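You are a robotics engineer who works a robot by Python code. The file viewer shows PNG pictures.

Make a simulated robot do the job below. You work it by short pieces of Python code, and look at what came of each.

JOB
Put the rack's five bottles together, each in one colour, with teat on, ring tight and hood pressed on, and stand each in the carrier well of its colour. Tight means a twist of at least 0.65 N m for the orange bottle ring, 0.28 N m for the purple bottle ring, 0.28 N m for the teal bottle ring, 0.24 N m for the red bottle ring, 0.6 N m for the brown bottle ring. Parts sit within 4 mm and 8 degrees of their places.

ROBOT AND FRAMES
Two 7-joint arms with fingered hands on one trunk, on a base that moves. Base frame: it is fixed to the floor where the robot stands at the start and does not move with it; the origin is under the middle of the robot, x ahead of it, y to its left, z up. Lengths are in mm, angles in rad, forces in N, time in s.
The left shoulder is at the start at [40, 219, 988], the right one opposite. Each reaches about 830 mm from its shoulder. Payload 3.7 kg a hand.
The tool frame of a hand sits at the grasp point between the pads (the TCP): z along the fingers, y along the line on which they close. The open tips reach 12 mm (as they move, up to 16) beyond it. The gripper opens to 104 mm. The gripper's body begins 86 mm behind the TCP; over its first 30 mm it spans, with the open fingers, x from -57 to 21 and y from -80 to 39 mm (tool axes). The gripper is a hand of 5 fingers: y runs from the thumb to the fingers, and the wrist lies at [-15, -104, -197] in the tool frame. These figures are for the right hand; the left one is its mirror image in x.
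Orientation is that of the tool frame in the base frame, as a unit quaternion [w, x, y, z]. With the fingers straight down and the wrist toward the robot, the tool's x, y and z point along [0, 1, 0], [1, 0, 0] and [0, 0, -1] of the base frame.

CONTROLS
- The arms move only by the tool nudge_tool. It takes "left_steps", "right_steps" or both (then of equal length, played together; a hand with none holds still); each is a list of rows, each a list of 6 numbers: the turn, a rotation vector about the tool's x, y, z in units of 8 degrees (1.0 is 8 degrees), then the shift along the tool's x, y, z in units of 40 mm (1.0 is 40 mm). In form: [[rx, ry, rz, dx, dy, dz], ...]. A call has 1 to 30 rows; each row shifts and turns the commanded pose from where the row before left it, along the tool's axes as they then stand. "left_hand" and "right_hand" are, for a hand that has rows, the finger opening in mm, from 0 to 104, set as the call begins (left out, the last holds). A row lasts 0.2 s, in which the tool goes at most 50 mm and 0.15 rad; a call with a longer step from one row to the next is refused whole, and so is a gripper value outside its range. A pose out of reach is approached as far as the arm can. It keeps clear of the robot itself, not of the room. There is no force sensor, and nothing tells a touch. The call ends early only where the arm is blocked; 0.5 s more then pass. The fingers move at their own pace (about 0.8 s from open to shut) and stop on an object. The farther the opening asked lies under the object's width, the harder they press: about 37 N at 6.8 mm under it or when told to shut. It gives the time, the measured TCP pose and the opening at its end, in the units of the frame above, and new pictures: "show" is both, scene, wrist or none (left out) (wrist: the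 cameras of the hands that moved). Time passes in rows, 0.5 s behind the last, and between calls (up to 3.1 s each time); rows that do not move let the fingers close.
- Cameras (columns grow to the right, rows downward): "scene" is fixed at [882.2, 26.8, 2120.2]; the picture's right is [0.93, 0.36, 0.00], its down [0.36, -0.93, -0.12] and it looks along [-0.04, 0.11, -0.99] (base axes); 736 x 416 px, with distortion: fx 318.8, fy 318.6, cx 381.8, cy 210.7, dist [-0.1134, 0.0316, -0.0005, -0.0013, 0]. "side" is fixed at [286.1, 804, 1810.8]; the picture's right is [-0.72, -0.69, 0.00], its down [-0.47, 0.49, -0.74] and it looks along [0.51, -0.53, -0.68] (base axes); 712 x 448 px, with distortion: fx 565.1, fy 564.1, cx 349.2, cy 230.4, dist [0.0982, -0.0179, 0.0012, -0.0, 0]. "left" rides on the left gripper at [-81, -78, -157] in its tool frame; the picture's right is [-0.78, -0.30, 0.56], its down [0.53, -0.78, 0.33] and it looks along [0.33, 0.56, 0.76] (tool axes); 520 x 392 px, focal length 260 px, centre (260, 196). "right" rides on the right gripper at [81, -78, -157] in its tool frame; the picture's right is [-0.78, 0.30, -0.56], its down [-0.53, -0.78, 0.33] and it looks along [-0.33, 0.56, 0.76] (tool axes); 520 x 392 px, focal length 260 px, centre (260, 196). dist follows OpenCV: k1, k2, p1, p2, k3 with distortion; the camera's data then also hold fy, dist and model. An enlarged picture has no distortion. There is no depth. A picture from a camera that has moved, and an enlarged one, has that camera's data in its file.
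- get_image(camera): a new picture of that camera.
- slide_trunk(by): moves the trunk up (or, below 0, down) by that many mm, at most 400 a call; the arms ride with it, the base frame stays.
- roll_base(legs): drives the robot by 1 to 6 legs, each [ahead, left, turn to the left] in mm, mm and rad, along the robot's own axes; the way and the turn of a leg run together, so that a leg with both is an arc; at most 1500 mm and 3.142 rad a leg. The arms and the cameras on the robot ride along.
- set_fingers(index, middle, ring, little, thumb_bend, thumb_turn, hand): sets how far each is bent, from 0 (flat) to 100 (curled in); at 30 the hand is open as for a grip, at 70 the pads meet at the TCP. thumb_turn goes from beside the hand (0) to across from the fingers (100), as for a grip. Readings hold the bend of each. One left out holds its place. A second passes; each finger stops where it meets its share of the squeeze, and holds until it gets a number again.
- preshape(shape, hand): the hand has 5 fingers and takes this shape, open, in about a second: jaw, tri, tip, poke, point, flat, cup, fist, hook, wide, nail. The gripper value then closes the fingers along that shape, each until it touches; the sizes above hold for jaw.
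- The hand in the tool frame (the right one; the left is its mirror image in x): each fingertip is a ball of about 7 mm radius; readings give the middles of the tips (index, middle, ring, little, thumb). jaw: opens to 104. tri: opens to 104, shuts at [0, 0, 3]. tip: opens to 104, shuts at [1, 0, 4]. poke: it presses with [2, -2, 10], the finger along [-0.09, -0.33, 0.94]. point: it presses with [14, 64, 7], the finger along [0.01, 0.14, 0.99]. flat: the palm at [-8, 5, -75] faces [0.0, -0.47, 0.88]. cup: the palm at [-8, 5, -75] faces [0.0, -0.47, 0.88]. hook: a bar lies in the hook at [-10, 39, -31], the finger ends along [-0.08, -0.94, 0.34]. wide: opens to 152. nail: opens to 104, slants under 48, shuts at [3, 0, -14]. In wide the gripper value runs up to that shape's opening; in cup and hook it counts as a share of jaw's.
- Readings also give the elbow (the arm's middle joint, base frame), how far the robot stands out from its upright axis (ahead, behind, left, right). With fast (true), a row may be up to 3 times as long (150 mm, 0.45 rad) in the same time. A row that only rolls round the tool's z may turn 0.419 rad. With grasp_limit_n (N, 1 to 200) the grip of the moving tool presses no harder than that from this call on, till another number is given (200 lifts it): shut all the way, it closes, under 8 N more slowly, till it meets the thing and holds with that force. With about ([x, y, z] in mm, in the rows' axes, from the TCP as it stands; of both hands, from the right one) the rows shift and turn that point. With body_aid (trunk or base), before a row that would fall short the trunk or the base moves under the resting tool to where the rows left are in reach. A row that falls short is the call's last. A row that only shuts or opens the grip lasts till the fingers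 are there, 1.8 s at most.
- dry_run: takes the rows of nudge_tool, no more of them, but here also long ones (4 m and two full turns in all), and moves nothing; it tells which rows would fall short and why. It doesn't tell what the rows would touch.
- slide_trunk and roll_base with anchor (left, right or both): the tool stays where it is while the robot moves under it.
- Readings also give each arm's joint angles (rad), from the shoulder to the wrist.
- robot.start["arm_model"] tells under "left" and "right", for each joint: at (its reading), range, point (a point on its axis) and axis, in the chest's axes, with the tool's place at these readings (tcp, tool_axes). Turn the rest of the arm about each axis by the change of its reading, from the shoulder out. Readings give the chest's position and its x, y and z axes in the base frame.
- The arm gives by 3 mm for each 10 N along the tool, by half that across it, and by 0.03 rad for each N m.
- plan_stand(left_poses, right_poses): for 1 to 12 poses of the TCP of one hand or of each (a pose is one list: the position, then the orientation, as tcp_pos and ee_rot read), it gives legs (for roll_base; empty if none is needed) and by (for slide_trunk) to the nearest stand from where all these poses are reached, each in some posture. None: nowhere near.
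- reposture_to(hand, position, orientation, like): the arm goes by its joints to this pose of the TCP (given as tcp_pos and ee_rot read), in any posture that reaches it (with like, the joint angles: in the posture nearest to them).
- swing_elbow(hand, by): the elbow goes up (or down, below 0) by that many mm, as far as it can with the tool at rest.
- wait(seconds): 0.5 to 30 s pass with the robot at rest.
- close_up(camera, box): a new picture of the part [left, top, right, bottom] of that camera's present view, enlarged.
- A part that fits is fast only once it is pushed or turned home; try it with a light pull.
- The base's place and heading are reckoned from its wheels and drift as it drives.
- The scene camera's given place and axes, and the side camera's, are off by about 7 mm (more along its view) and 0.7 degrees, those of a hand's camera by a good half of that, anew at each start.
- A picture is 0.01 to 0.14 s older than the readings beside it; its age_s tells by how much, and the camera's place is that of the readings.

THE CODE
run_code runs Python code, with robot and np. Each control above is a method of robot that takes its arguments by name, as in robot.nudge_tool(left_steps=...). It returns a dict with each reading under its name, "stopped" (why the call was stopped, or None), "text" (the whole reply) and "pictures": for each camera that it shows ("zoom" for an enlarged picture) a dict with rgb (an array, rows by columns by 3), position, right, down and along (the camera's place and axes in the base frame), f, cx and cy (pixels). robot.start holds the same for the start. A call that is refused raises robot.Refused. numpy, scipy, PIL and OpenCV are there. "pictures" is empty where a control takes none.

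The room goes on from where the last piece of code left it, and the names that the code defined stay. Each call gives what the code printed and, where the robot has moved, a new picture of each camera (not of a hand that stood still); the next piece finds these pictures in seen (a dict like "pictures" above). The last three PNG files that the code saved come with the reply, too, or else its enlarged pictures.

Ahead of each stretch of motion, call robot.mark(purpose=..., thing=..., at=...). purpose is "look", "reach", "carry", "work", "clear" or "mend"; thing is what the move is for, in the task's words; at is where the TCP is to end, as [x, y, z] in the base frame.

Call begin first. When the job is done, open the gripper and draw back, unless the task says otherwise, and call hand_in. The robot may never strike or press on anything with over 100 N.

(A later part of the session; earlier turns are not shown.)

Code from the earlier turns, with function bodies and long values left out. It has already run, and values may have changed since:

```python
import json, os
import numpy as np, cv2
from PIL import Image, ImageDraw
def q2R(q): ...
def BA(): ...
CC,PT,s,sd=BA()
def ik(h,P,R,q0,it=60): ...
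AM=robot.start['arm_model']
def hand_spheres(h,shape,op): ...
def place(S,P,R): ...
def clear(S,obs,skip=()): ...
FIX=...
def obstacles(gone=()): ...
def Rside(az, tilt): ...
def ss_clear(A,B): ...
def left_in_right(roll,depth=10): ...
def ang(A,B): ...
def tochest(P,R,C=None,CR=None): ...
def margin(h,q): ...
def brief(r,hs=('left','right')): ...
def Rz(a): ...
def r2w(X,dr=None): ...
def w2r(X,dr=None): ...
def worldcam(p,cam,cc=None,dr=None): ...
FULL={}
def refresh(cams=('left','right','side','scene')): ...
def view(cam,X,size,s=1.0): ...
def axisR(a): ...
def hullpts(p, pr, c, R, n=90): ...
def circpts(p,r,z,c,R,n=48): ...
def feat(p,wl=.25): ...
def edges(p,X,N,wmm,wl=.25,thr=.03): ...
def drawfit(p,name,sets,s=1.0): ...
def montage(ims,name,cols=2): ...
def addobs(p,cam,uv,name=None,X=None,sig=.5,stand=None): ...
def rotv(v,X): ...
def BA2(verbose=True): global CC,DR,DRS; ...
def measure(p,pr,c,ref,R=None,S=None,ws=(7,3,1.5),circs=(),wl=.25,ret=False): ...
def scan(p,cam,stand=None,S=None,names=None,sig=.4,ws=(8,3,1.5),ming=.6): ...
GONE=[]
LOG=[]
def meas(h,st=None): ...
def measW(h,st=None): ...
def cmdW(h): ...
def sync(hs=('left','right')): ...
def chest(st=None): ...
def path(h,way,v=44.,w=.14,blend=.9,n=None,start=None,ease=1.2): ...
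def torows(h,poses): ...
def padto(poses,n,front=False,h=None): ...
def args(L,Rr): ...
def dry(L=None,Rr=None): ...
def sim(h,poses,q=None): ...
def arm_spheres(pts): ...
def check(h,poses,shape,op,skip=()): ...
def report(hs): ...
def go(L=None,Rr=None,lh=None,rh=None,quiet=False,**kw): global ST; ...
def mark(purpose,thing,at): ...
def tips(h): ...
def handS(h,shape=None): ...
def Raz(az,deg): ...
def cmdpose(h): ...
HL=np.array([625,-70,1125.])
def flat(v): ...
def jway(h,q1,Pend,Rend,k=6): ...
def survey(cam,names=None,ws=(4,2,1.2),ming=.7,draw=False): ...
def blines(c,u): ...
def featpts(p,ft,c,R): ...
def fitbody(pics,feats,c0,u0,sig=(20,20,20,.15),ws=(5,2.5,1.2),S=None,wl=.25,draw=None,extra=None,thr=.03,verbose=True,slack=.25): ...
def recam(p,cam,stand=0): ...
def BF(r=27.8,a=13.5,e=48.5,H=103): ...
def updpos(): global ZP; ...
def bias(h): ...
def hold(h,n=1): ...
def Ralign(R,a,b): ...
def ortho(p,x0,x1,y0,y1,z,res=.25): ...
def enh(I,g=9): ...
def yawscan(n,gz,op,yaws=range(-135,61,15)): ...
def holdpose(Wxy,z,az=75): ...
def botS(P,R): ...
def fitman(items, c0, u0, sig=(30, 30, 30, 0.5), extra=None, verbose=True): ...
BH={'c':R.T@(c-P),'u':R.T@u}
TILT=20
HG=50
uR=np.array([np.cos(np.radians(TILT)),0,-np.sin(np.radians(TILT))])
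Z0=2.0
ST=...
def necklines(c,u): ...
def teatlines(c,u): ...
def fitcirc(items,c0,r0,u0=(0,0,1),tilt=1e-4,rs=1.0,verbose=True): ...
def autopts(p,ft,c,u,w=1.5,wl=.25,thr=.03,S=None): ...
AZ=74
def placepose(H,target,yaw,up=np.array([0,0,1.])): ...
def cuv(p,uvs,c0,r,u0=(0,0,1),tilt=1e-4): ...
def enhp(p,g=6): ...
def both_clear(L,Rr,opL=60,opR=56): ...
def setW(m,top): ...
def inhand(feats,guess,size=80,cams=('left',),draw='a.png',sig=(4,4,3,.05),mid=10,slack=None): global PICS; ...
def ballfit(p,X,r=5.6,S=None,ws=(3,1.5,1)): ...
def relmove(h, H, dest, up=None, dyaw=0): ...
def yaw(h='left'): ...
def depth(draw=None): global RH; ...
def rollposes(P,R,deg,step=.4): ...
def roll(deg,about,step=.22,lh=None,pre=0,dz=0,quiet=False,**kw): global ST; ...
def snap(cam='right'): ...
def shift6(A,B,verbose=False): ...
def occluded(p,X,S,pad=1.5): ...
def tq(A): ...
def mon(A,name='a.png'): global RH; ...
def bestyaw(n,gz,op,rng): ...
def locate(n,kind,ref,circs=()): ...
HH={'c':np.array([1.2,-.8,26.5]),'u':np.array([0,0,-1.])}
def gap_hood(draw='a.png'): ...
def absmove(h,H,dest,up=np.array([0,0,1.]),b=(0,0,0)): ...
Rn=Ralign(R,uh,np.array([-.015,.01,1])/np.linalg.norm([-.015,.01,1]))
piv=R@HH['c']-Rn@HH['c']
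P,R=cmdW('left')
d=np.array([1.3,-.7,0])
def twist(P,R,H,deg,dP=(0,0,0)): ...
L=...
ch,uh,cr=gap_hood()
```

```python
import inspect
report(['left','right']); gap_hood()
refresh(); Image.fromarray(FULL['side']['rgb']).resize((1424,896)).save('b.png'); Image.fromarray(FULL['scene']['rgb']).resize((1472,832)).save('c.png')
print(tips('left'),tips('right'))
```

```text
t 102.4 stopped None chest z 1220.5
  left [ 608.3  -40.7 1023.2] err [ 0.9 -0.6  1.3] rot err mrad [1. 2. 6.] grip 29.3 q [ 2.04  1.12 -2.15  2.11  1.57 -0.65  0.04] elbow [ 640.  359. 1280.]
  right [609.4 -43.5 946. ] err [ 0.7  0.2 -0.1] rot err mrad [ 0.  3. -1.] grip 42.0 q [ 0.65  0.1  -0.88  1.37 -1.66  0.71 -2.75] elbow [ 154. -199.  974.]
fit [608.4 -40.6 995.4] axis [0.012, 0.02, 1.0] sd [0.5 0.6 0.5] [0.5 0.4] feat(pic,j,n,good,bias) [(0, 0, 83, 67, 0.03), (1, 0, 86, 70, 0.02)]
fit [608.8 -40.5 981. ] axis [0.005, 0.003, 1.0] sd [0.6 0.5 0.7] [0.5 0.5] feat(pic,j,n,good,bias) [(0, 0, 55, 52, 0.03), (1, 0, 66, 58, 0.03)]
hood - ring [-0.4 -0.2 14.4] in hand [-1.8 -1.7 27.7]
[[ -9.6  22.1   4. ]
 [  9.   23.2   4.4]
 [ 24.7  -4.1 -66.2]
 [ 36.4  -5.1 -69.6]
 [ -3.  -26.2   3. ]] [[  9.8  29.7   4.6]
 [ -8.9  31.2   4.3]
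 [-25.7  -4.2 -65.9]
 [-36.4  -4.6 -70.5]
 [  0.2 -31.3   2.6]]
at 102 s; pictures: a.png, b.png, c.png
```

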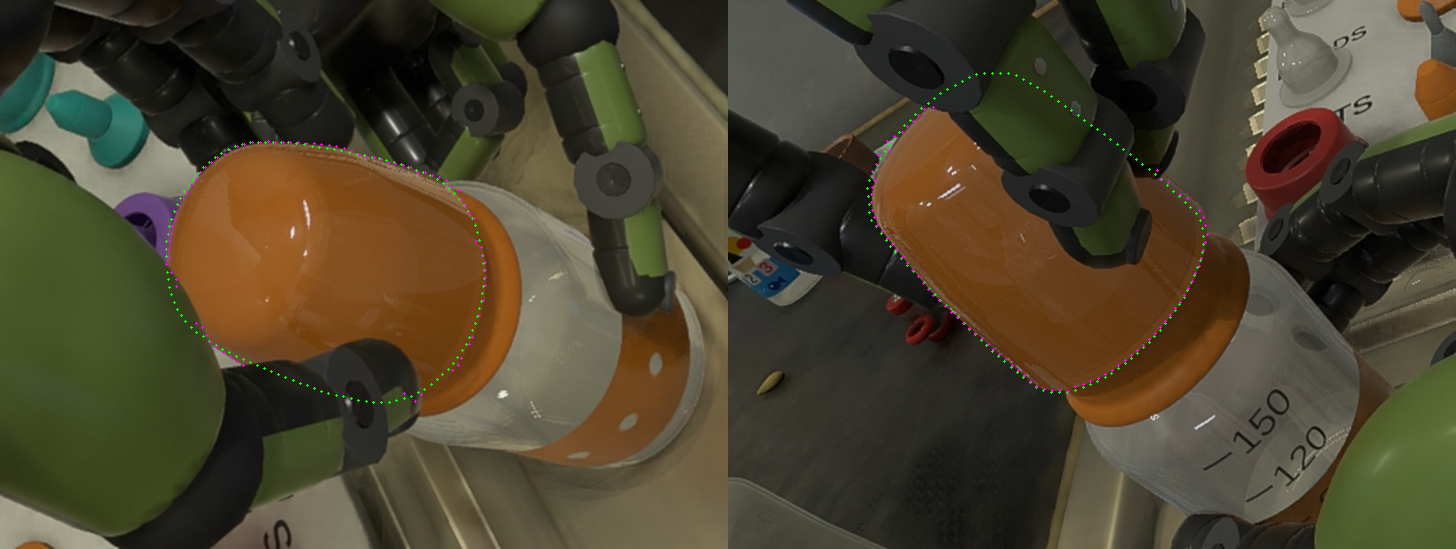

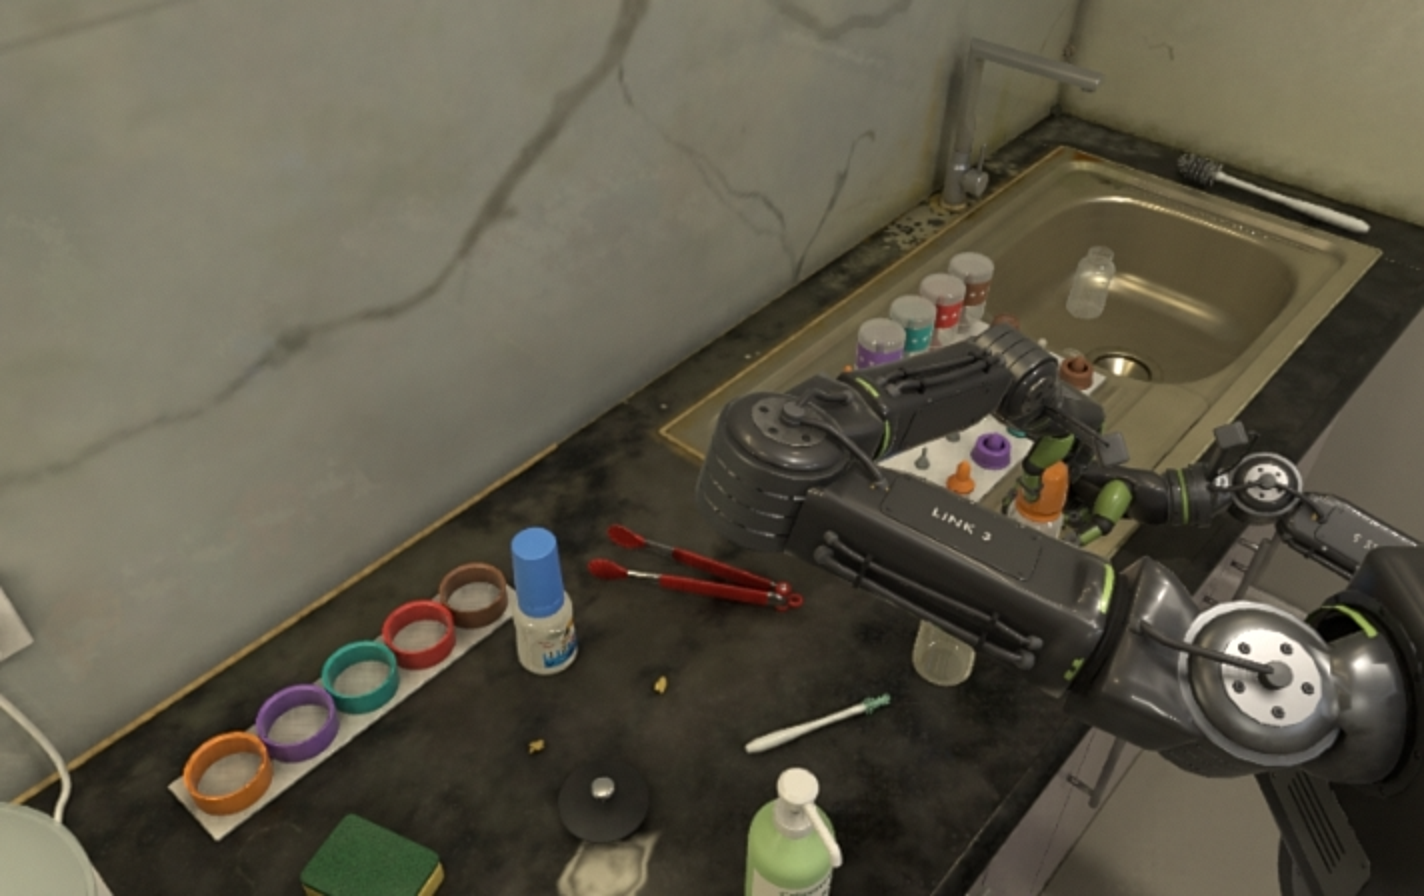

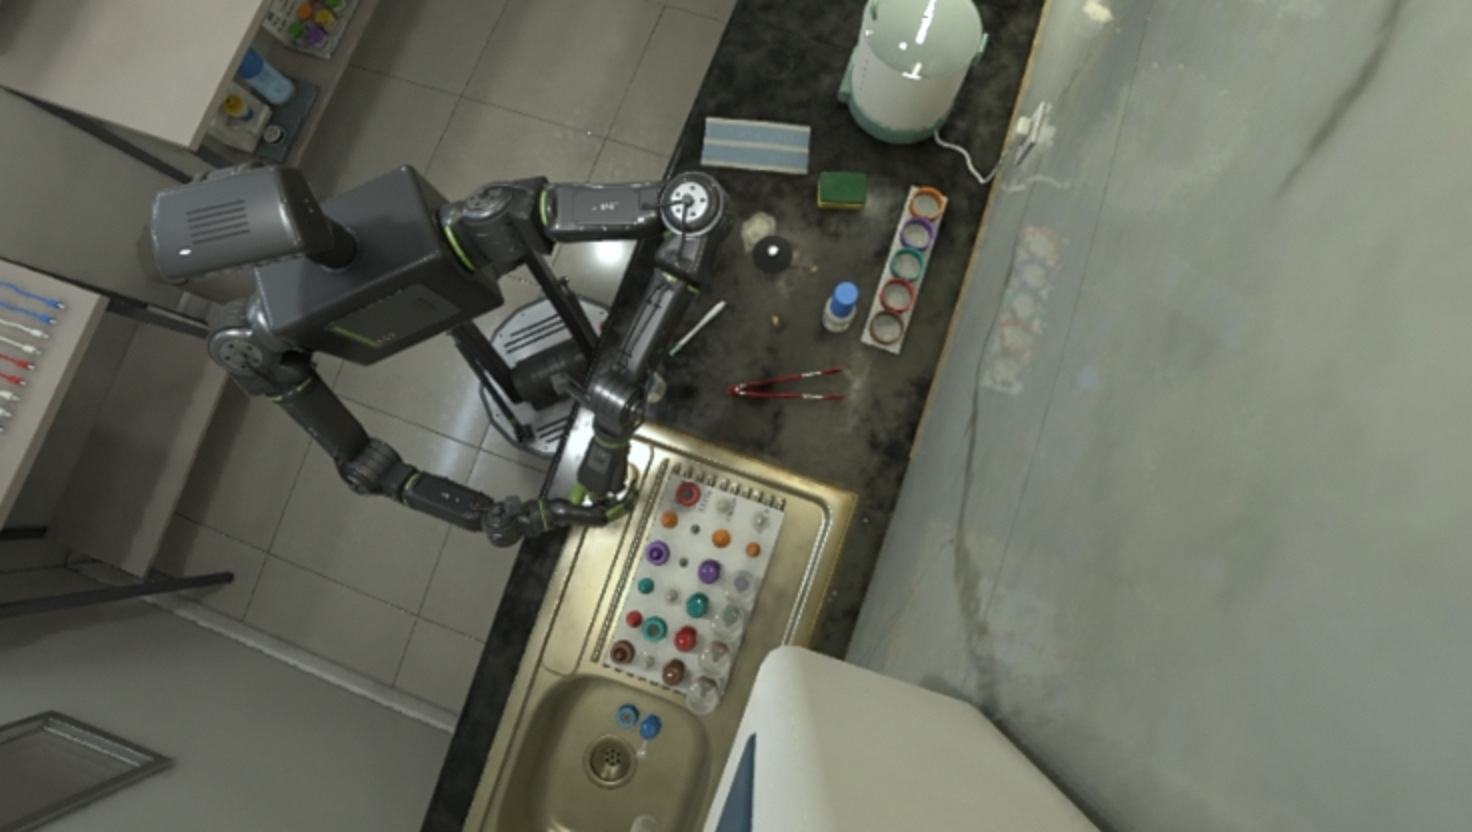

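```python
P,R=cmdW('left')
mark('work','orange hood',P-[0,0,9])
go(path('left',[(P-[0,0,9],R,3)]),None,quiet=True); report(['left','right'])
gap_hood(); print(tips('left')[[0,1,4]])
```

```text
t 103.8 stopped None chest z 1216.3
  left [ 606.5  -41.7 1021.8] err [-0.9 -1.6  8.9] rot err mrad [-5.  2.  4.] grip 29.2 q [ 2.02  1.13 -2.11  2.11  1.56 -0.66  0.05] elbow [ 642.  359. 1277.]
  right [608.9 -43.8 945.8] err [ 0.2 -0.1 -0.3] rot err mrad [ 0.  3. -1.] grip 42.0 q [ 0.65  0.1  -0.88  1.37 -1.66  0.71 -2.74] elbow [ 157. -199.  972.]
fit [608.3 -42.  994.9] axis [0.016, 0.005, 1.0] sd [0.5 0.5 0.5] [0.5 0.4] feat(pic,j,n,good,bias) [(0, 0, 81, 64, 0.05), (1, 0, 84, 70, -0.05)]
fit [608.8 -41.5 980.6] axis [0.004, 0.001, 1.0] sd [0.6 0.5 0.7] [0.5 0.5] feat(pic,j,n,good,bias) [(0, 0, 56, 53, 0.03), (1, 0, 65, 56, -0.03)]
hood - ring [-0.5 -0.5 14.3] in hand [-0.1 -1.7 26.9]
[[ -9.6  22.1   4. ]
 [  8.3  24.4   4. ]
 [ -1.4 -26.3   2.9]]
at 104 s; pictures: scene, side, a.png, b.png
```

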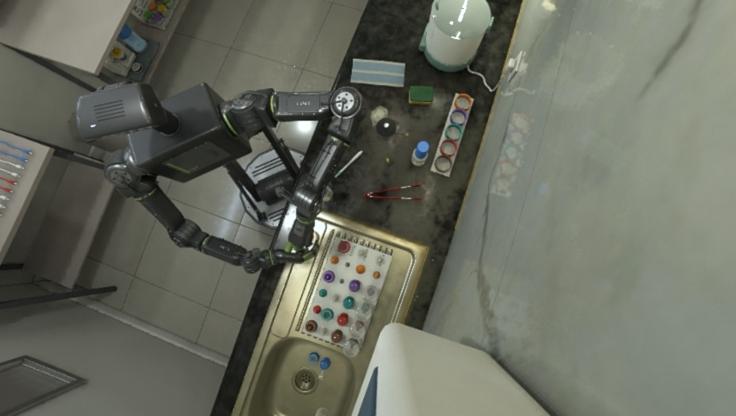

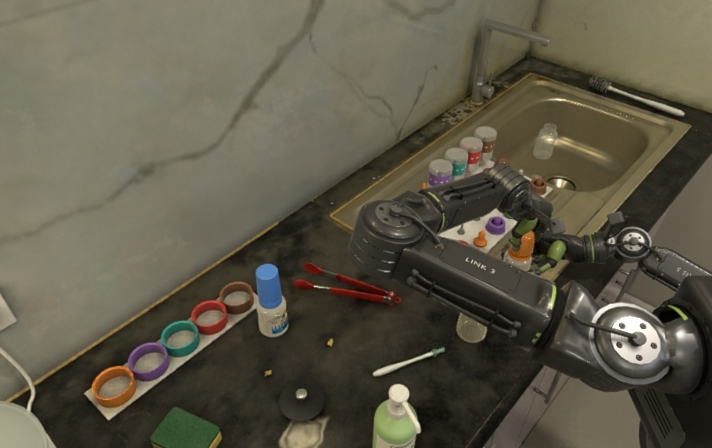

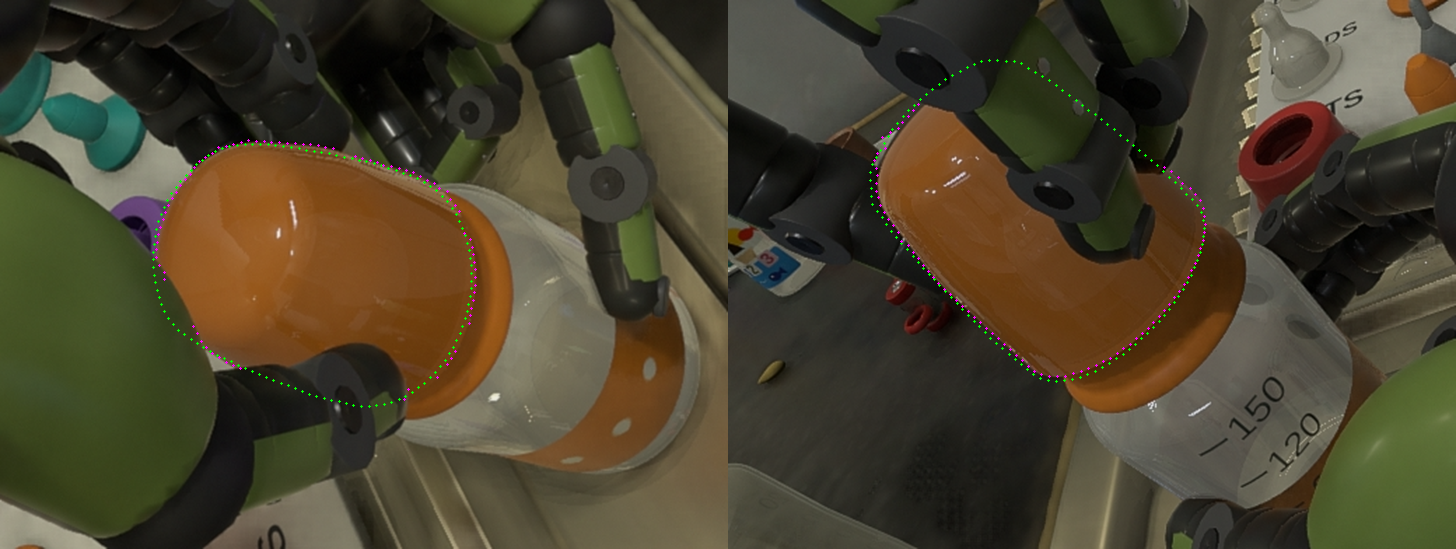

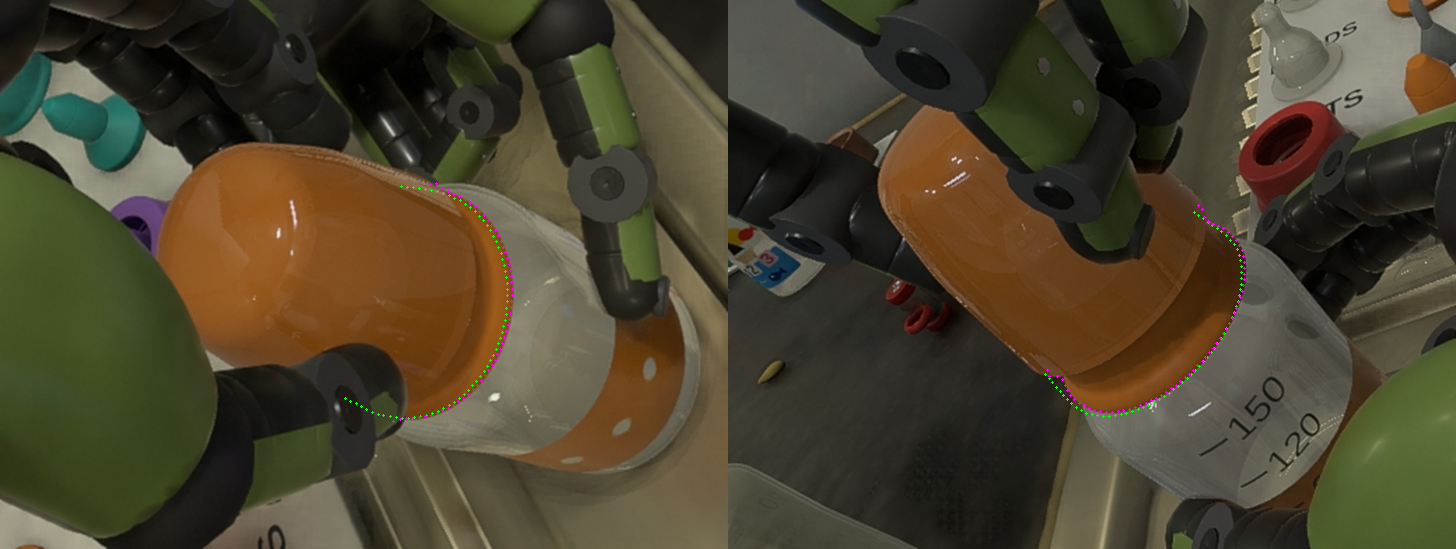

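```python
P,R=cmdW('left')
mark('work','orange hood',P+[1.2,0.8,-5])
go(path('left',[(P+[1.2,0.8,-5],R,3)]),None,quiet=True,grasp_limit_n=37); report(['left','right'])
gap_hood(); print(tips('left')[[0,1,4]])
```

```text
t 104.7 stopped None chest z 1217.5
  left [ 605.7  -41.3 1021.5] err [-2.9 -2.  13.6] rot err mrad [-7. -0.  2.] grip 29.3 q [ 2.01  1.13 -2.11  2.11  1.56 -0.65  0.04] elbow [ 642.  357. 1272.]
  right [608.7 -43.9 945.8] err [-0.  -0.2 -0.3] rot err mrad [ 0.  3. -1.] grip 42.0 q [ 0.65  0.1  -0.88  1.36 -1.66  0.71 -2.75] elbow [ 157. -200.  971.]
fit [609.4 -41.6 994.8] axis [0.019, -0.001, 1.0] sd [0.5 0.6 0.5] [0.5 0.4] feat(pic,j,n,good,bias) [(0, 0, 68, 58, 0.0), (1, 0, 84, 65, -0.01)]
fit [609.9 -41.2 980.3] axis [0.005, 0.001, 1.0] sd [0.5 0.5 0.7] [0.5 0.5] feat(pic,j,n,good,bias) [(0, 0, 56, 53, 0.03), (1, 0, 64, 59, -0.02)]
hood - ring [-0.5 -0.4 14.5] in hand [ 1.7 -1.9 26.8]
[[ -9.6  22.1   4. ]
 [ 12.5  22.9   4.2]
 [ -1.4 -26.3   2.9]]
at 105 s; pictures: scene, side, a.png, b.png
```

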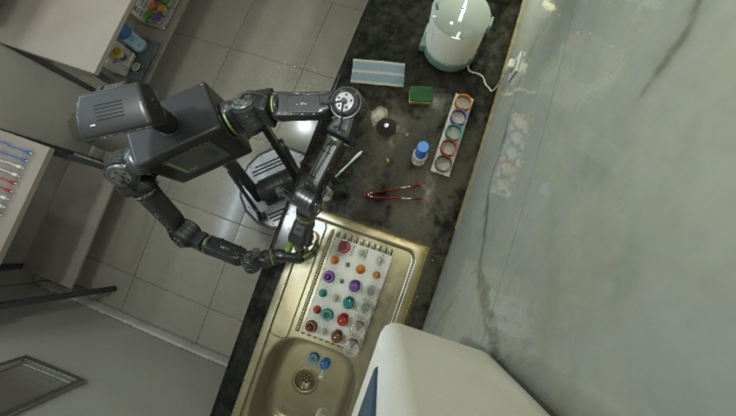

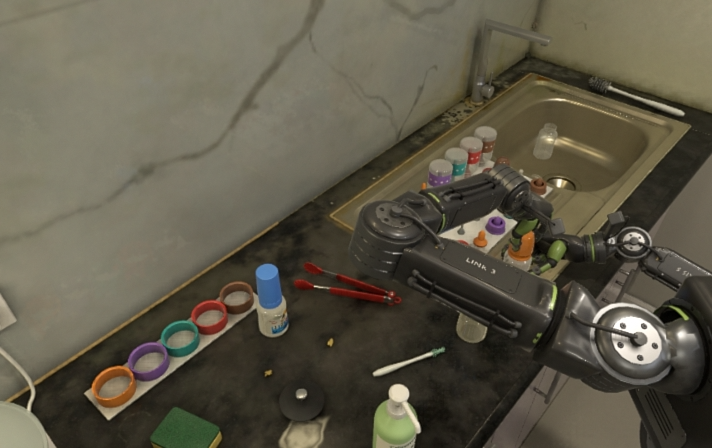

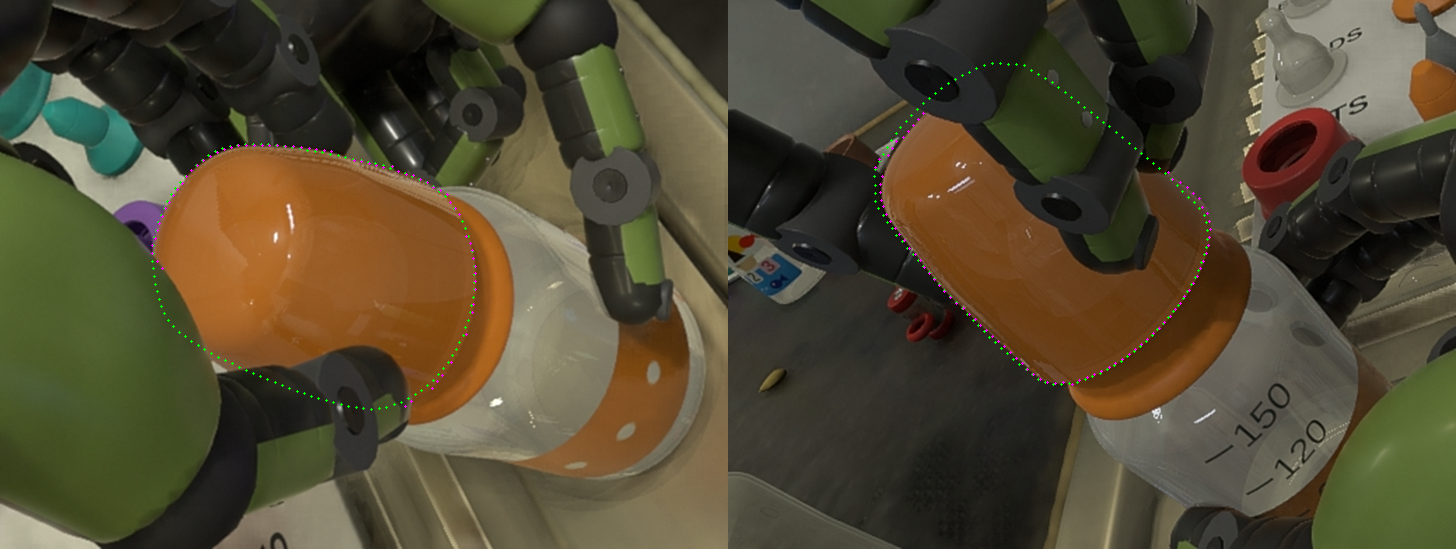

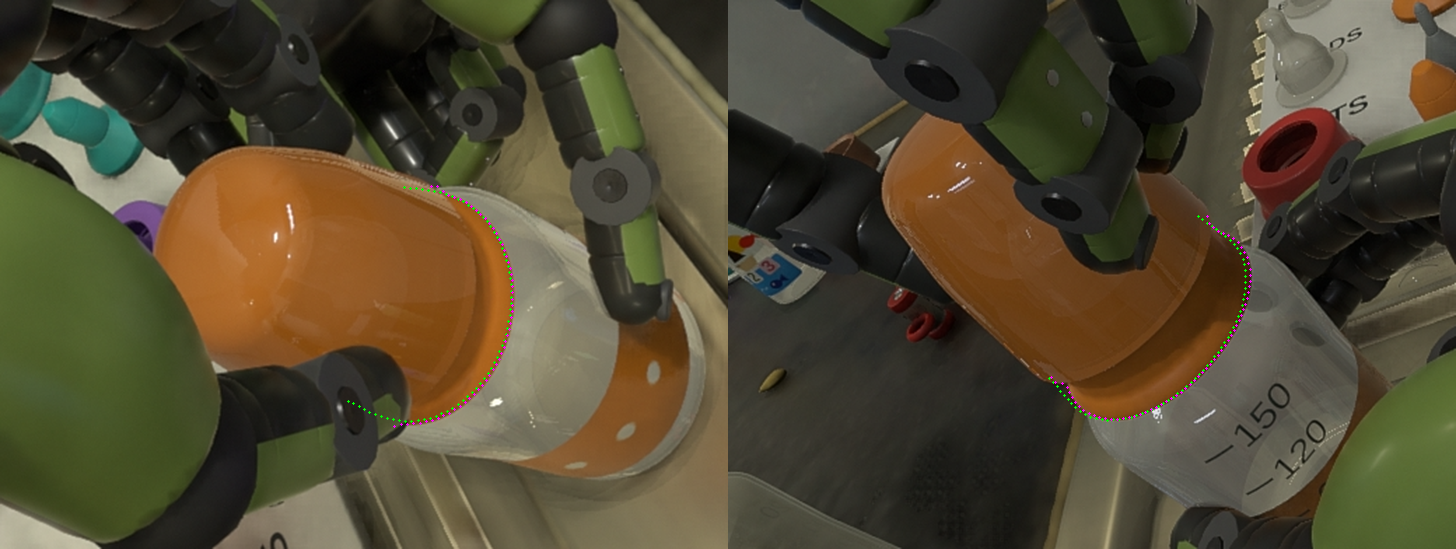

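```python
P,R=cmdW('left'); T=np.r_[P[:2]-[0.9,0.6],1026.0]
mark('work','orange hood',T)
go(path('left',[(T,R,7)]),None,quiet=True,grasp_limit_n=26); report(['left','right'])
gap_hood(); print(tips('left')[[0,1,4]])
```

```text
t 105.9 stopped None chest z 1216.6
  left [ 608.9  -39.7 1025.7] err [ 1.2  0.2 -0.3] rot err mrad [1. 3. 4.] grip 28.6 q [ 2.02  1.14 -2.1   2.12  1.57 -0.68  0.04] elbow [ 640.  360. 1273.]
  right [609.6 -42.4 949. ] err [0.9 1.3 2.9] rot err mrad [ 0. -4.  2.] grip 41.9 q [ 0.65  0.11 -0.88  1.38 -1.67  0.71 -2.74] elbow [ 159. -199.  972.]
fit [609.4 -39.2 997.6] axis [0.023, 0.013, 1.0] sd [0.5 0.5 0.5] [0.5 0.4] feat(pic,j,n,good,bias) [(0, 0, 77, 62, -0.01), (1, 0, 85, 68, -0.03)]
fit [609.5 -39.1 983.3] axis [0.007, 0.004, 1.0] sd [0.6 0.5 0.7] [0.5 0.5] feat(pic,j,n,good,bias) [(0, 0, 56, 54, 0.04), (1, 0, 64, 60, 0.01)]
hood - ring [-0.  -0.1 14.4] in hand [-1.4 -2.2 28. ]
[[ -9.6  22.1   4. ]
 [ 10.   23.1   4.7]
 [ -1.4 -26.3   2.9]]
at 106 s; pictures: scene, left, side, a.png, b.png
```

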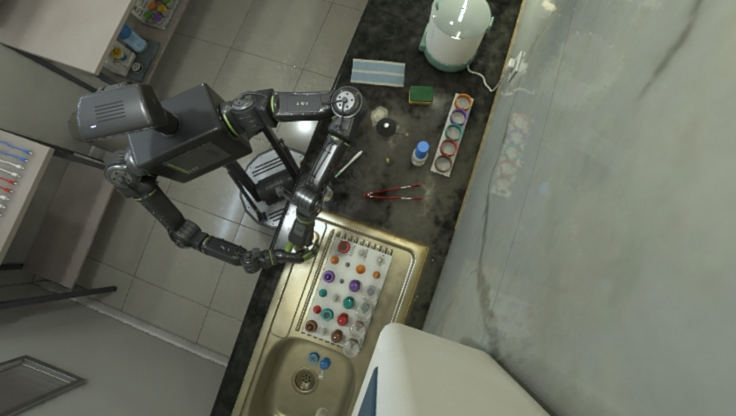

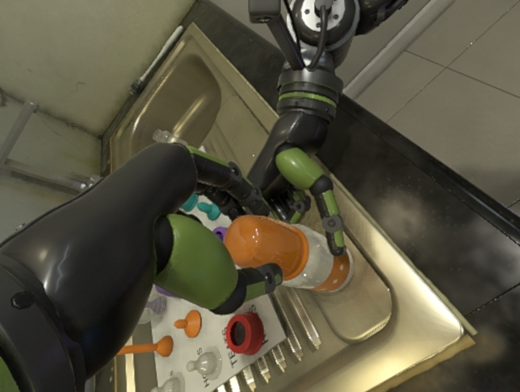

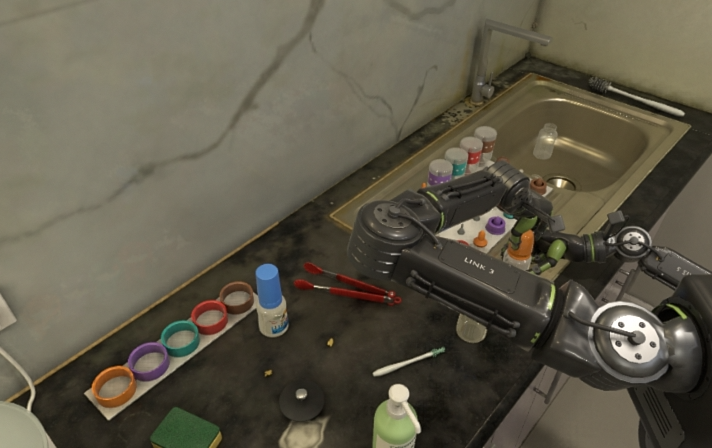

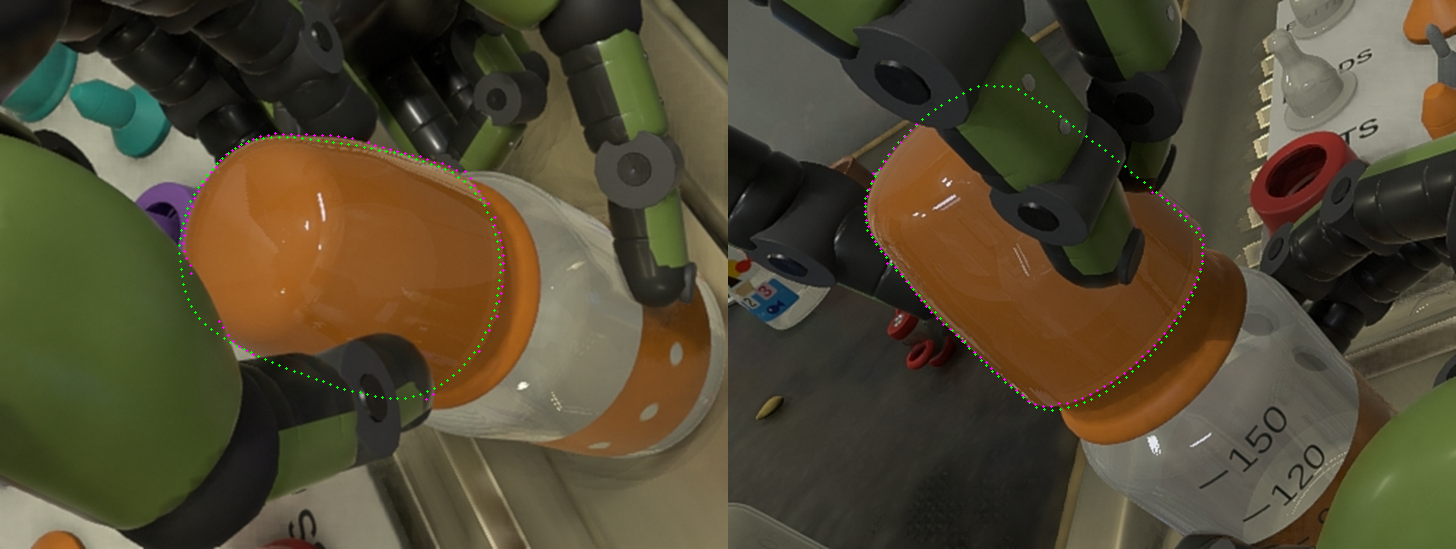

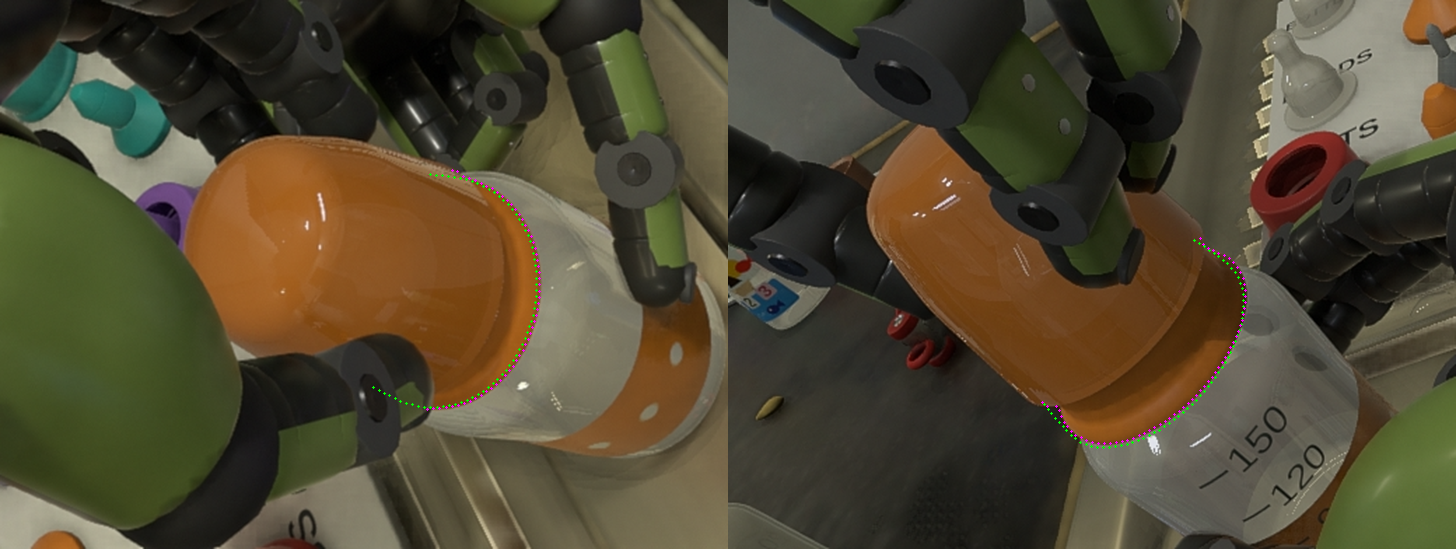

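```python
last=None
for i,s in enumerate(LOG):
    k=(tuple(np.round(np.array(s['right_tcp_pos'])/8)),tuple(np.round(np.array(s['left_tcp_pos'])/25)))
    if k!=last and i<30:
        print(i,s['t'],'R',np.round(s['right_tcp_pos']),np.round(s['right_joint angles'],2),s['right_grip_width'],'| L',np.round(s['left_tcp_pos']),np.round(s['left_joint angles'],2),s['chest position'][2])
    last=k
print(AM['right']['range'],AM['left']['range'])
print({k:np.round(v,1).tolist() for k,v in PT.items()})
print(chest(), TILT,HG,uR, [k for k in ('HL','Z0','AZ','BH','TH','RH') if k in globals()])
print(ST['text'])
```

```text
0 10.9 R [ 510. -182. 1196.] [ 1.69  0.6  -1.48  1.48 -0.73  1.18 -1.19] 90.4 | L [ 798. -103. 1189.] [ 1.83  0.74 -1.41  1.34  1.2  -1.5   0.79] 1214.4
1 14.0 R [ 547.  -98. 1077.] [ 1.1   0.52 -1.46  1.6  -0.03  0.75 -0.48] 90.4 | L [ 888.  -86. 1045.] [ 1.54  0.77 -1.43  1.12  1.1  -1.16  0.71] 1219.7
2 15.3 R [ 546.  -97. 1077.] [ 1.11  0.52 -1.46  1.6  -0.03  0.75 -0.48] 90.4 | L [889. -88. 996.] [ 1.45  0.76 -1.43  1.1   1.05 -1.08  0.74] 1219.7
4 20.9 R [ 546.  -98. 1077.] [ 1.1   0.52 -1.47  1.6  -0.03  0.75 -0.49] 90.4 | L [ 622.  -72. 1126.] [ 1.52  0.91 -1.16  1.67  1.92 -1.39 -0.56] 1220.5
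5 22.4 R [ 628.  -70. 1079.] [ 1.13  0.25 -1.45  1.3  -0.05  0.78 -0.48] 90.4 | L [ 622.  -71. 1126.] [ 1.52  0.91 -1.16  1.67  1.92 -1.39 -0.55] 1222.2
6 24.5 R [ 628.  -70. 1079.] [ 1.13  0.25 -1.45  1.3  -0.05  0.78 -0.48] 48.0 | L [ 622.  -71. 1126.] [ 1.52  0.91 -1.16  1.67  1.92 -1.39 -0.55] 1222.2
7 26.4 R [ 628.  -70. 1079.] [ 1.13  0.25 -1.45  1.3  -0.05  0.78 -0.48] 40.4 | L [ 628.  -69. 1168.] [ 1.59  0.88 -1.12  1.6   1.96 -1.49 -0.54] 1222.2
8 31.6 R [608.  -2. 962.] [ 0.8   0.17 -1.24  1.4  -1.23  0.38 -2.91] 19.4 | L [772. -88. 973.] [ 1.31  0.76 -1.2   1.01  1.87 -1.28 -1.06] 1218.3
9 33.0 R [612.  10. 956.] [ 0.95  0.18 -1.44  1.44 -1.44  0.23 -2.69] 17.9 | L [771. -89. 919.] [ 1.23  0.74 -1.23  0.98  1.88 -1.19 -1.13] 1218.3
10 34.9 R [613.  11. 954.] [ 0.94  0.18 -1.43  1.44 -1.43  0.23 -2.7 ] 96.2 | L [770. -89. 920.] [ 1.23  0.74 -1.23  0.98  1.88 -1.19 -1.13] 1218.3
11 36.8 R [594. -87. 951.] [ 0.66  0.04 -0.66  1.19 -1.57  1.03 -3.  ] 96.2 | L [ 686.  -59. 1054.] [ 1.41  1.05 -1.24  1.7   1.72 -1.15 -0.35] 1220.6
12 39.5 R [603. -37. 948.] [ 0.63  0.11 -0.89  1.4  -1.69  0.71 -2.72] 76.8 | L [ 600.  -35. 1024.] [ 1.34  1.15 -1.29  2.06  1.55 -1.04  0.04] 1218.8
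14 42.7 R [603. -37. 948.] [ 0.63  0.1  -0.89  1.4  -1.69  0.71 -2.72] 47.5 | L [ 599.  -34. 1012.] [ 1.31  1.15 -1.3   2.07  1.52 -1.01  0.04] 1218.9
15 46.3 R [603. -36. 948.] [ 0.63  0.11 -0.89  1.4  -1.7   0.71 -2.72] 48.2 | L [716. -92. 967.] [ 1.32  0.91 -1.41  1.8   0.87 -1.2   1.04] 1218.2
16 47.6 R [603. -36. 948.] [ 0.63  0.1  -0.89  1.4  -1.7   0.71 -2.72] 48.2 | L [720. -90. 920.] [ 1.25  0.9  -1.46  1.75  0.78 -1.1   1.07] 1219.6
18 52.4 R [603. -36. 948.] [ 0.64  0.11 -0.9   1.4  -1.69  0.7  -2.72] 48.0 | L [ 603.  -32. 1023.] [ 1.78  0.63 -1.81  2.07  1.28 -1.92  2.48] 1219.9
19 53.5 R [603. -36. 948.] [ 0.63  0.11 -0.9   1.4  -1.69  0.7  -2.72] 48.0 | L [ 600.  -30. 1009.] [ 1.86  0.61 -1.95  2.09  1.29 -1.8   2.55] 1219.5
25 72.6 R [600. -36. 950.] [ 0.63  0.11 -0.9   1.41 -1.7   0.7  -2.72] 42.4 | L [ 602.  -33. 1000.] [ 1.74  0.49 -1.89  1.45  2.04 -1.93 -2.66] 1219.9
26 74.3 R [602. -36. 947.] [ 0.63  0.11 -0.9   1.4  -1.7   0.7  -2.71] 66.1 | L [ 599.  -34. 1000.] [ 1.74  0.48 -1.89  1.44  2.04 -1.93 -2.66] 1220.4
27 77.4 R [606. -44. 946.] [ 0.65  0.1  -0.88  1.37 -1.66  0.71 -2.75] 66.1 | L [606. -43. 999.] [ 1.89  1.05 -2.03  2.23  1.   -0.96  1.11] 1218.7
28 78.9 R [607. -44. 946.] [ 0.65  0.1  -0.88  1.37 -1.66  0.71 -2.75] 42.7 | L [607. -43. 998.] [ 1.89  1.05 -2.03  2.23  1.   -0.96  1.1 ] 1218.7
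[[-1.15192, 2.96706], [-0.40143, 2.56563], [-2.56563, 2.56563], [0.03491, 2.51327], [-2.86234, 2.86234], [-2.00713, 2.00713], [-3.00197, 3.00197]] [[-1.15192, 2.96706], [-0.40143, 2.56563], [-2.56563, 2.56563], [0.03491, 2.51327], [-2.86234, 2.86234], [-2.00713, 2.00713], [-3.00197, 3.00197]]
{'C1': [690.9, -3.2, 903.4], 'C2': [922.5, 3.8, 903.5], 'T1': [882.3, -25.4, 936.6], 'T2': [807.6, -25.9, 936.6], 'T3': [773.6, -86.8, 936.6], 'T4': [777.4, -218.7, 936.6], 'T5': [780.8, -350.0, 936.6], 'Rred': [736.8, -29.1, 924.3], 'Rorange': [721.6, -88.4, 924.3], 'Rpurple': [723.5, -154.3, 924.3], 'Rteal': [770.4, -288.6, 924.2], 'Rbrown': [729.2, -352.1, 924.5], 'knob': [719.0, 474.3, 931.1], 'cr1': [806.8, 476.7, 905.8], 'cr2': [772.3, 349.8, 905.5], 'screw': [753.3, 190.7, 931.3], 'capA': [883.2, 397.8, 1060.9], 'capB': [592.1, 137.5, 1068.7], 'soap': [545.3, 432.4, 1083.5], 'K1': [933.4, 719.4, 907.3], 'K2': [1011.2, 722.2, 907.3], 'Worange': [973.6, 682.2, 932.7], 'Wpurple': [975.6, 614.3, 932.7], 'Wteal': [977.3, 546.7, 932.7], 'Wred': [979.3, 478.7, 932.7], 'Wbrown': [981.2, 410.7, 932.8], 'Horange': [826.4, -85.4, 927.1], 'Hpurple': [828.2, -151.3, 927.2], 'Hteal': [830.1, -217.1, 927.0], 'Hred': [832.2, -283.1, 927.0], 'Hbrown': [834.1, -349.2, 927.1], 'Pteal': [724.8, -218.7, 914.3], 'Pred': [726.9, -284.3, 914.3], 'x1ball': [605.3, -32.3, 1043.9], 'x1fl': [605.9, -32.5, 1011.7], 'x1m': [604.6, -31.8, 997.7]}
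(array([ 161.2,  137.9, 1216.6]), array([[ 0.699,  0.715,  0.003],
       [-0.715,  0.699, -0.001],
       [-0.002, -0.002,  1.   ]])) 20 50 [ 0.94   0.    -0.342] ['HL', 'Z0', 'AZ', 'BH', 'TH', 'RH']
t: 105.9
left_tcp_pos: [606.0, -41.7, 1025.7]
left_ee_rot: [0.03, 0.997, -0.069, 0.033]
left_grip_width: 28.6
left_shape: tri
left_bend: [58.0, 57.0, 100.0, 100.0, 55.0, 100.0]
left_fingertips: [[-9.6, 22.1, 4.0], [10.0, 23.1, 4.7], [24.7, -4.1, -66.2], [36.4, -5.1, -69.6], [-1.4, -26.3, 2.9]]
left_joint angles: [2.019, 1.136, -2.096, 2.115, 1.573, -0.681, 0.037]
left_elbow: [639.5, 359.7, 1273.3]
right_tcp_pos: [606.7, -44.4, 949.0]
right_ee_rot: [-0.344, 0.654, 0.493, 0.46]
right_grip_width: 41.9
right_shape: tri
right_bend: [51.0, 52.0, 100.0, 100.0, 55.0, 100.0]
right_fingertips: [[8.6, 31.2, 4.1], [-8.9, 31.2, 4.3], [-25.7, -4.2, -65.9], [-36.4, -4.6, -70.5], [1.2, -30.5, 3.3]]
right_joint angles: [0.649, 0.106, -0.885, 1.379, -1.667, 0.71, -2.74]
right_elbow: [159.1, -198.9, 972.5]
left joints allow a turn about the tool's z of: [3.142, -2.618]
trunk travel left (down, up): [-457.0, 15.0]
robot x, y, heading: [155.3, 136.7, -0.798]
stands out: [525.0, 303.0, 575.0, 310.0]
chest position: [161.2, 137.9, 1216.6]
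chest axes: [[0.6993, -0.7148, -0.0021], [0.7148, 0.6993, -0.0015], [0.0026, -0.0005, 1.0]]
at 106 s; pictures: none, as the robot has not moved
```

```python
print(HL,Z0,AZ,BH)
C,CR=chest(); qL=np.array(ST['left_joint angles'])
HB_={'c':HH['c']-HH['u']*(14.4+85.6),'u':HH['u']}   # bottle base in the left hand
for dy in (130,160,190,220,250):
    out=[]
    for y in (-15,0,15,30):
        P,R=placepose(HB_,np.r_[PT['Worange'][:2],909.5],y)
        Cc=C+[0,dy,0]; q,e=ik('left',CR.T@(w2r(P)-Cc),CR.T@R,np.array([1.5,1.4,-1.4,1.0,1.1,-1.1,0.7]))
        out.append((y,round(e,2),q.round(2).tolist()))
    print(dy,out)
Rinv=Raz(47,180)@Rside(74,20); print(Rinv.round(3)); print(q2R(LOG[5]['right_ee_rot']).round(3))
```

```text
[ 625.  -70. 1125.] 2.0 74 {'c': array([-72.137,  -4.365, -19.653]), 'u': array([ 0.916,  0.122, -0.382])}
130 [(-15, 0.0, [1.53, 1.53, -1.39, 0.42, 1.79, -1.02, -0.7]), (0, 0.0, [1.48, 1.62, -1.41, 0.68, 1.54, -0.93, -0.18]), (15, 0.0, [1.47, 1.62, -1.41, 0.78, 1.27, -0.97, 0.26]), (30, 0.0, [1.49, 1.57, -1.42, 0.78, 1.07, -1.08, 0.6])]
160 [(-15, 0.0, [1.49, 1.61, -1.41, 0.66, 1.74, -0.96, -0.51]), (0, 0.0, [1.47, 1.65, -1.41, 0.83, 1.47, -0.93, -0.03]), (15, 0.0, [1.47, 1.63, -1.42, 0.9, 1.21, -1.0, 0.39]), (30, 0.0, [1.49, 1.57, -1.42, 0.89, 1.03, -1.13, 0.7])]
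190 [(-15, 0.0, [1.47, 1.63, -1.41, 0.81, 1.67, -0.94, -0.36]), (0, 0.0, [1.46, 1.65, -1.41, 0.94, 1.39, -0.94, 0.1]), (15, 0.0, [1.47, 1.62, -1.42, 0.99, 1.16, -1.03, 0.49]), (30, 0.0, [1.49, 1.56, -1.43, 0.97, 0.99, -1.17, 0.79])]
220 [(-15, 0.0, [1.46, 1.64, -1.41, 0.92, 1.6, -0.92, -0.23]), (0, 0.0, [1.46, 1.64, -1.41, 1.03, 1.32, -0.96, 0.22]), (15, 0.0, [1.48, 1.61, -1.42, 1.06, 1.11, -1.07, 0.59]), (30, 0.0, [1.5, 1.54, -1.43, 1.03, 0.96, -1.22, 0.87])]
250 [(-15, 0.0, [1.46, 1.63, -1.41, 1.01, 1.53, -0.92, -0.11]), (0, 0.0, [1.46, 1.62, -1.41, 1.1, 1.26, -0.98, 0.32]), (15, 0.0, [1.48, 1.58, -1.42, 1.12, 1.06, -1.11, 0.67]), (30, 0.0, [1.5, 1.51, -1.44, 1.08, 0.94, -1.27, 0.94])]
[[ 0.321 -0.342  0.883]
 [ 0.117  0.94   0.321]
 [-0.94  -0.     0.342]]
[[ 0.214 -0.319  0.923]
 [ 0.061  0.948  0.313]
 [-0.975 -0.011  0.222]]
at 106 s; pictures: none, as the robot has not moved
```

```python
def both_clear(L,Rr,opL=60,opR=58,extraL=None,extraR=None):
    n=max(len(L or [1]),len(Rr or [1])); L=padto(L or [cmdW('left')],n); Rr=padto(Rr or [cmdW('right')],n)
    A=hand_spheres('left','tri',opL); B=hand_spheres('right','tri',opR)
    if extraL is not None: A=np.vstack([A,extraL])
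    if extraR is not None: B=np.vstack([B,extraR])
    d=[round(ss_clear(place(A,*l),place(B,*r))) for l,r in zip(L,Rr)]; print('between hands min',min(d),'at',int(np.argmin(d)),d[:12])
def botL(H,full=True):
    return np.array([[*(H['c']+H['u']*s),r] for s,r in ([(s,27.7) for s in range(20,80,8)]+([(90,23),(105,23),(120,21),(130,17)] if full else [(88,19)]))])
def loadclear(poses,S,skip=()):
    o=obstacles(list(GONE)+list(skip)); o.pop('work',None)
    d=[clear(place(S,*p),o) for p in poses]; i=min(range(len(d)),key=lambda k:d[k][0]); print('load clear',d[i],'at',i)
FIX.pop('work',None)
BY=136.7
def park(by): return np.array([490.,by-136.7-120,1110]),Rinv
P,R=cmdW('right'); z=R[:,2]
R0=Rside(74,20)
way=[(P-z*45+[0,0,6],R,22),(P-z*72+[0,0,30],Raz(47,20)@R0)]
Pp,Rp=park(BY); Pa=P-z*72+[0,0,30]
for a,t,up in ((55,.3,35),(90,.55,30),(135,.8,12)): way.append((Pa+(Pp-Pa)*t+[0,0,up],Raz(47,a)@R0))
way.append((Pp,Rp))
Rr=hold('right',2)+path('right',way,w=.145)
P,R=cmdW('left')
Pe,Re=placepose(HB_,np.r_[PT['Worange'][:2]-[0,170],965],10)
way=[(P+[0,0,55],R,18),(np.array([700,30,1105.]),placepose(HB_,[0,0,0],-80)[1]),(np.array([755,270,1105.]),placepose(HB_,[0,0,0],-42)[1]),(np.array([795,470,1105.]),placepose(HB_,[0,0,0],-12)[1]),(np.array([880,515,1100.]),placepose(HB_,[0,0,0],0)[1]),(Pe,Re)]
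L=hold('left',3)+path('left',way,v=38,w=.12,blend=2)
check('left',L,'tri',30); check('right',Rr,'tri',76); both_clear(L,Rr,30,76,botL(HB_)); loadclear(L,botL(HB_))
dry(L,Rr)
for dy in (0,60,120,170,200): 
    S=place(hand_spheres('right','tri',76),Pp+[0,dy,0],Rp); print(dy,clear(S,FIX),(S[:,2]-S[:,3]).min().round(),clear(place(np.vstack([botL(HB_),hand_spheres('left','tri',30)]),Pe+[0,dy,0],Re),FIX))
```

```text
left 29 rows; clear (52.9, 'blueA', 20) over top 109 arm -12.8 ik err 0.001 margin 0.38 q [ 2.32  1.61 -1.94  0.89  1.08 -1.18  0.2 ] elbow [ 580.  481. 1215.]
right 28 rows; clear (47.3, 'rpeg_orange', 0) over top 8 arm 279.6 ik err 0.001 margin 0.24 q [ 0.65  0.52 -0.82  1.74 -0.57  0.97 -0.12] elbow [  59. -274. 1002.]
between hands min 7 at 0 [7, 7, 8, 15, 25, 34, 44, 58, 84, 119, 157, 195]
load clear (43.1, 'blueA') at 20
dry: every row is in reach
0 (204.5, 'blueB') 947.0 (87.8, 'blueA')
60 (154.2, 'blueB') 947.0 (138.5, 'blueA')
120 (111.3, 'blueB') 947.0 (132.9, 'steril')
170 (86.8, 'blueB') 947.0 (84.3, 'steril')
200 (80.0, 'blueB') 947.0 (55.6, 'steril')
at 106 s; pictures: scene, side
```

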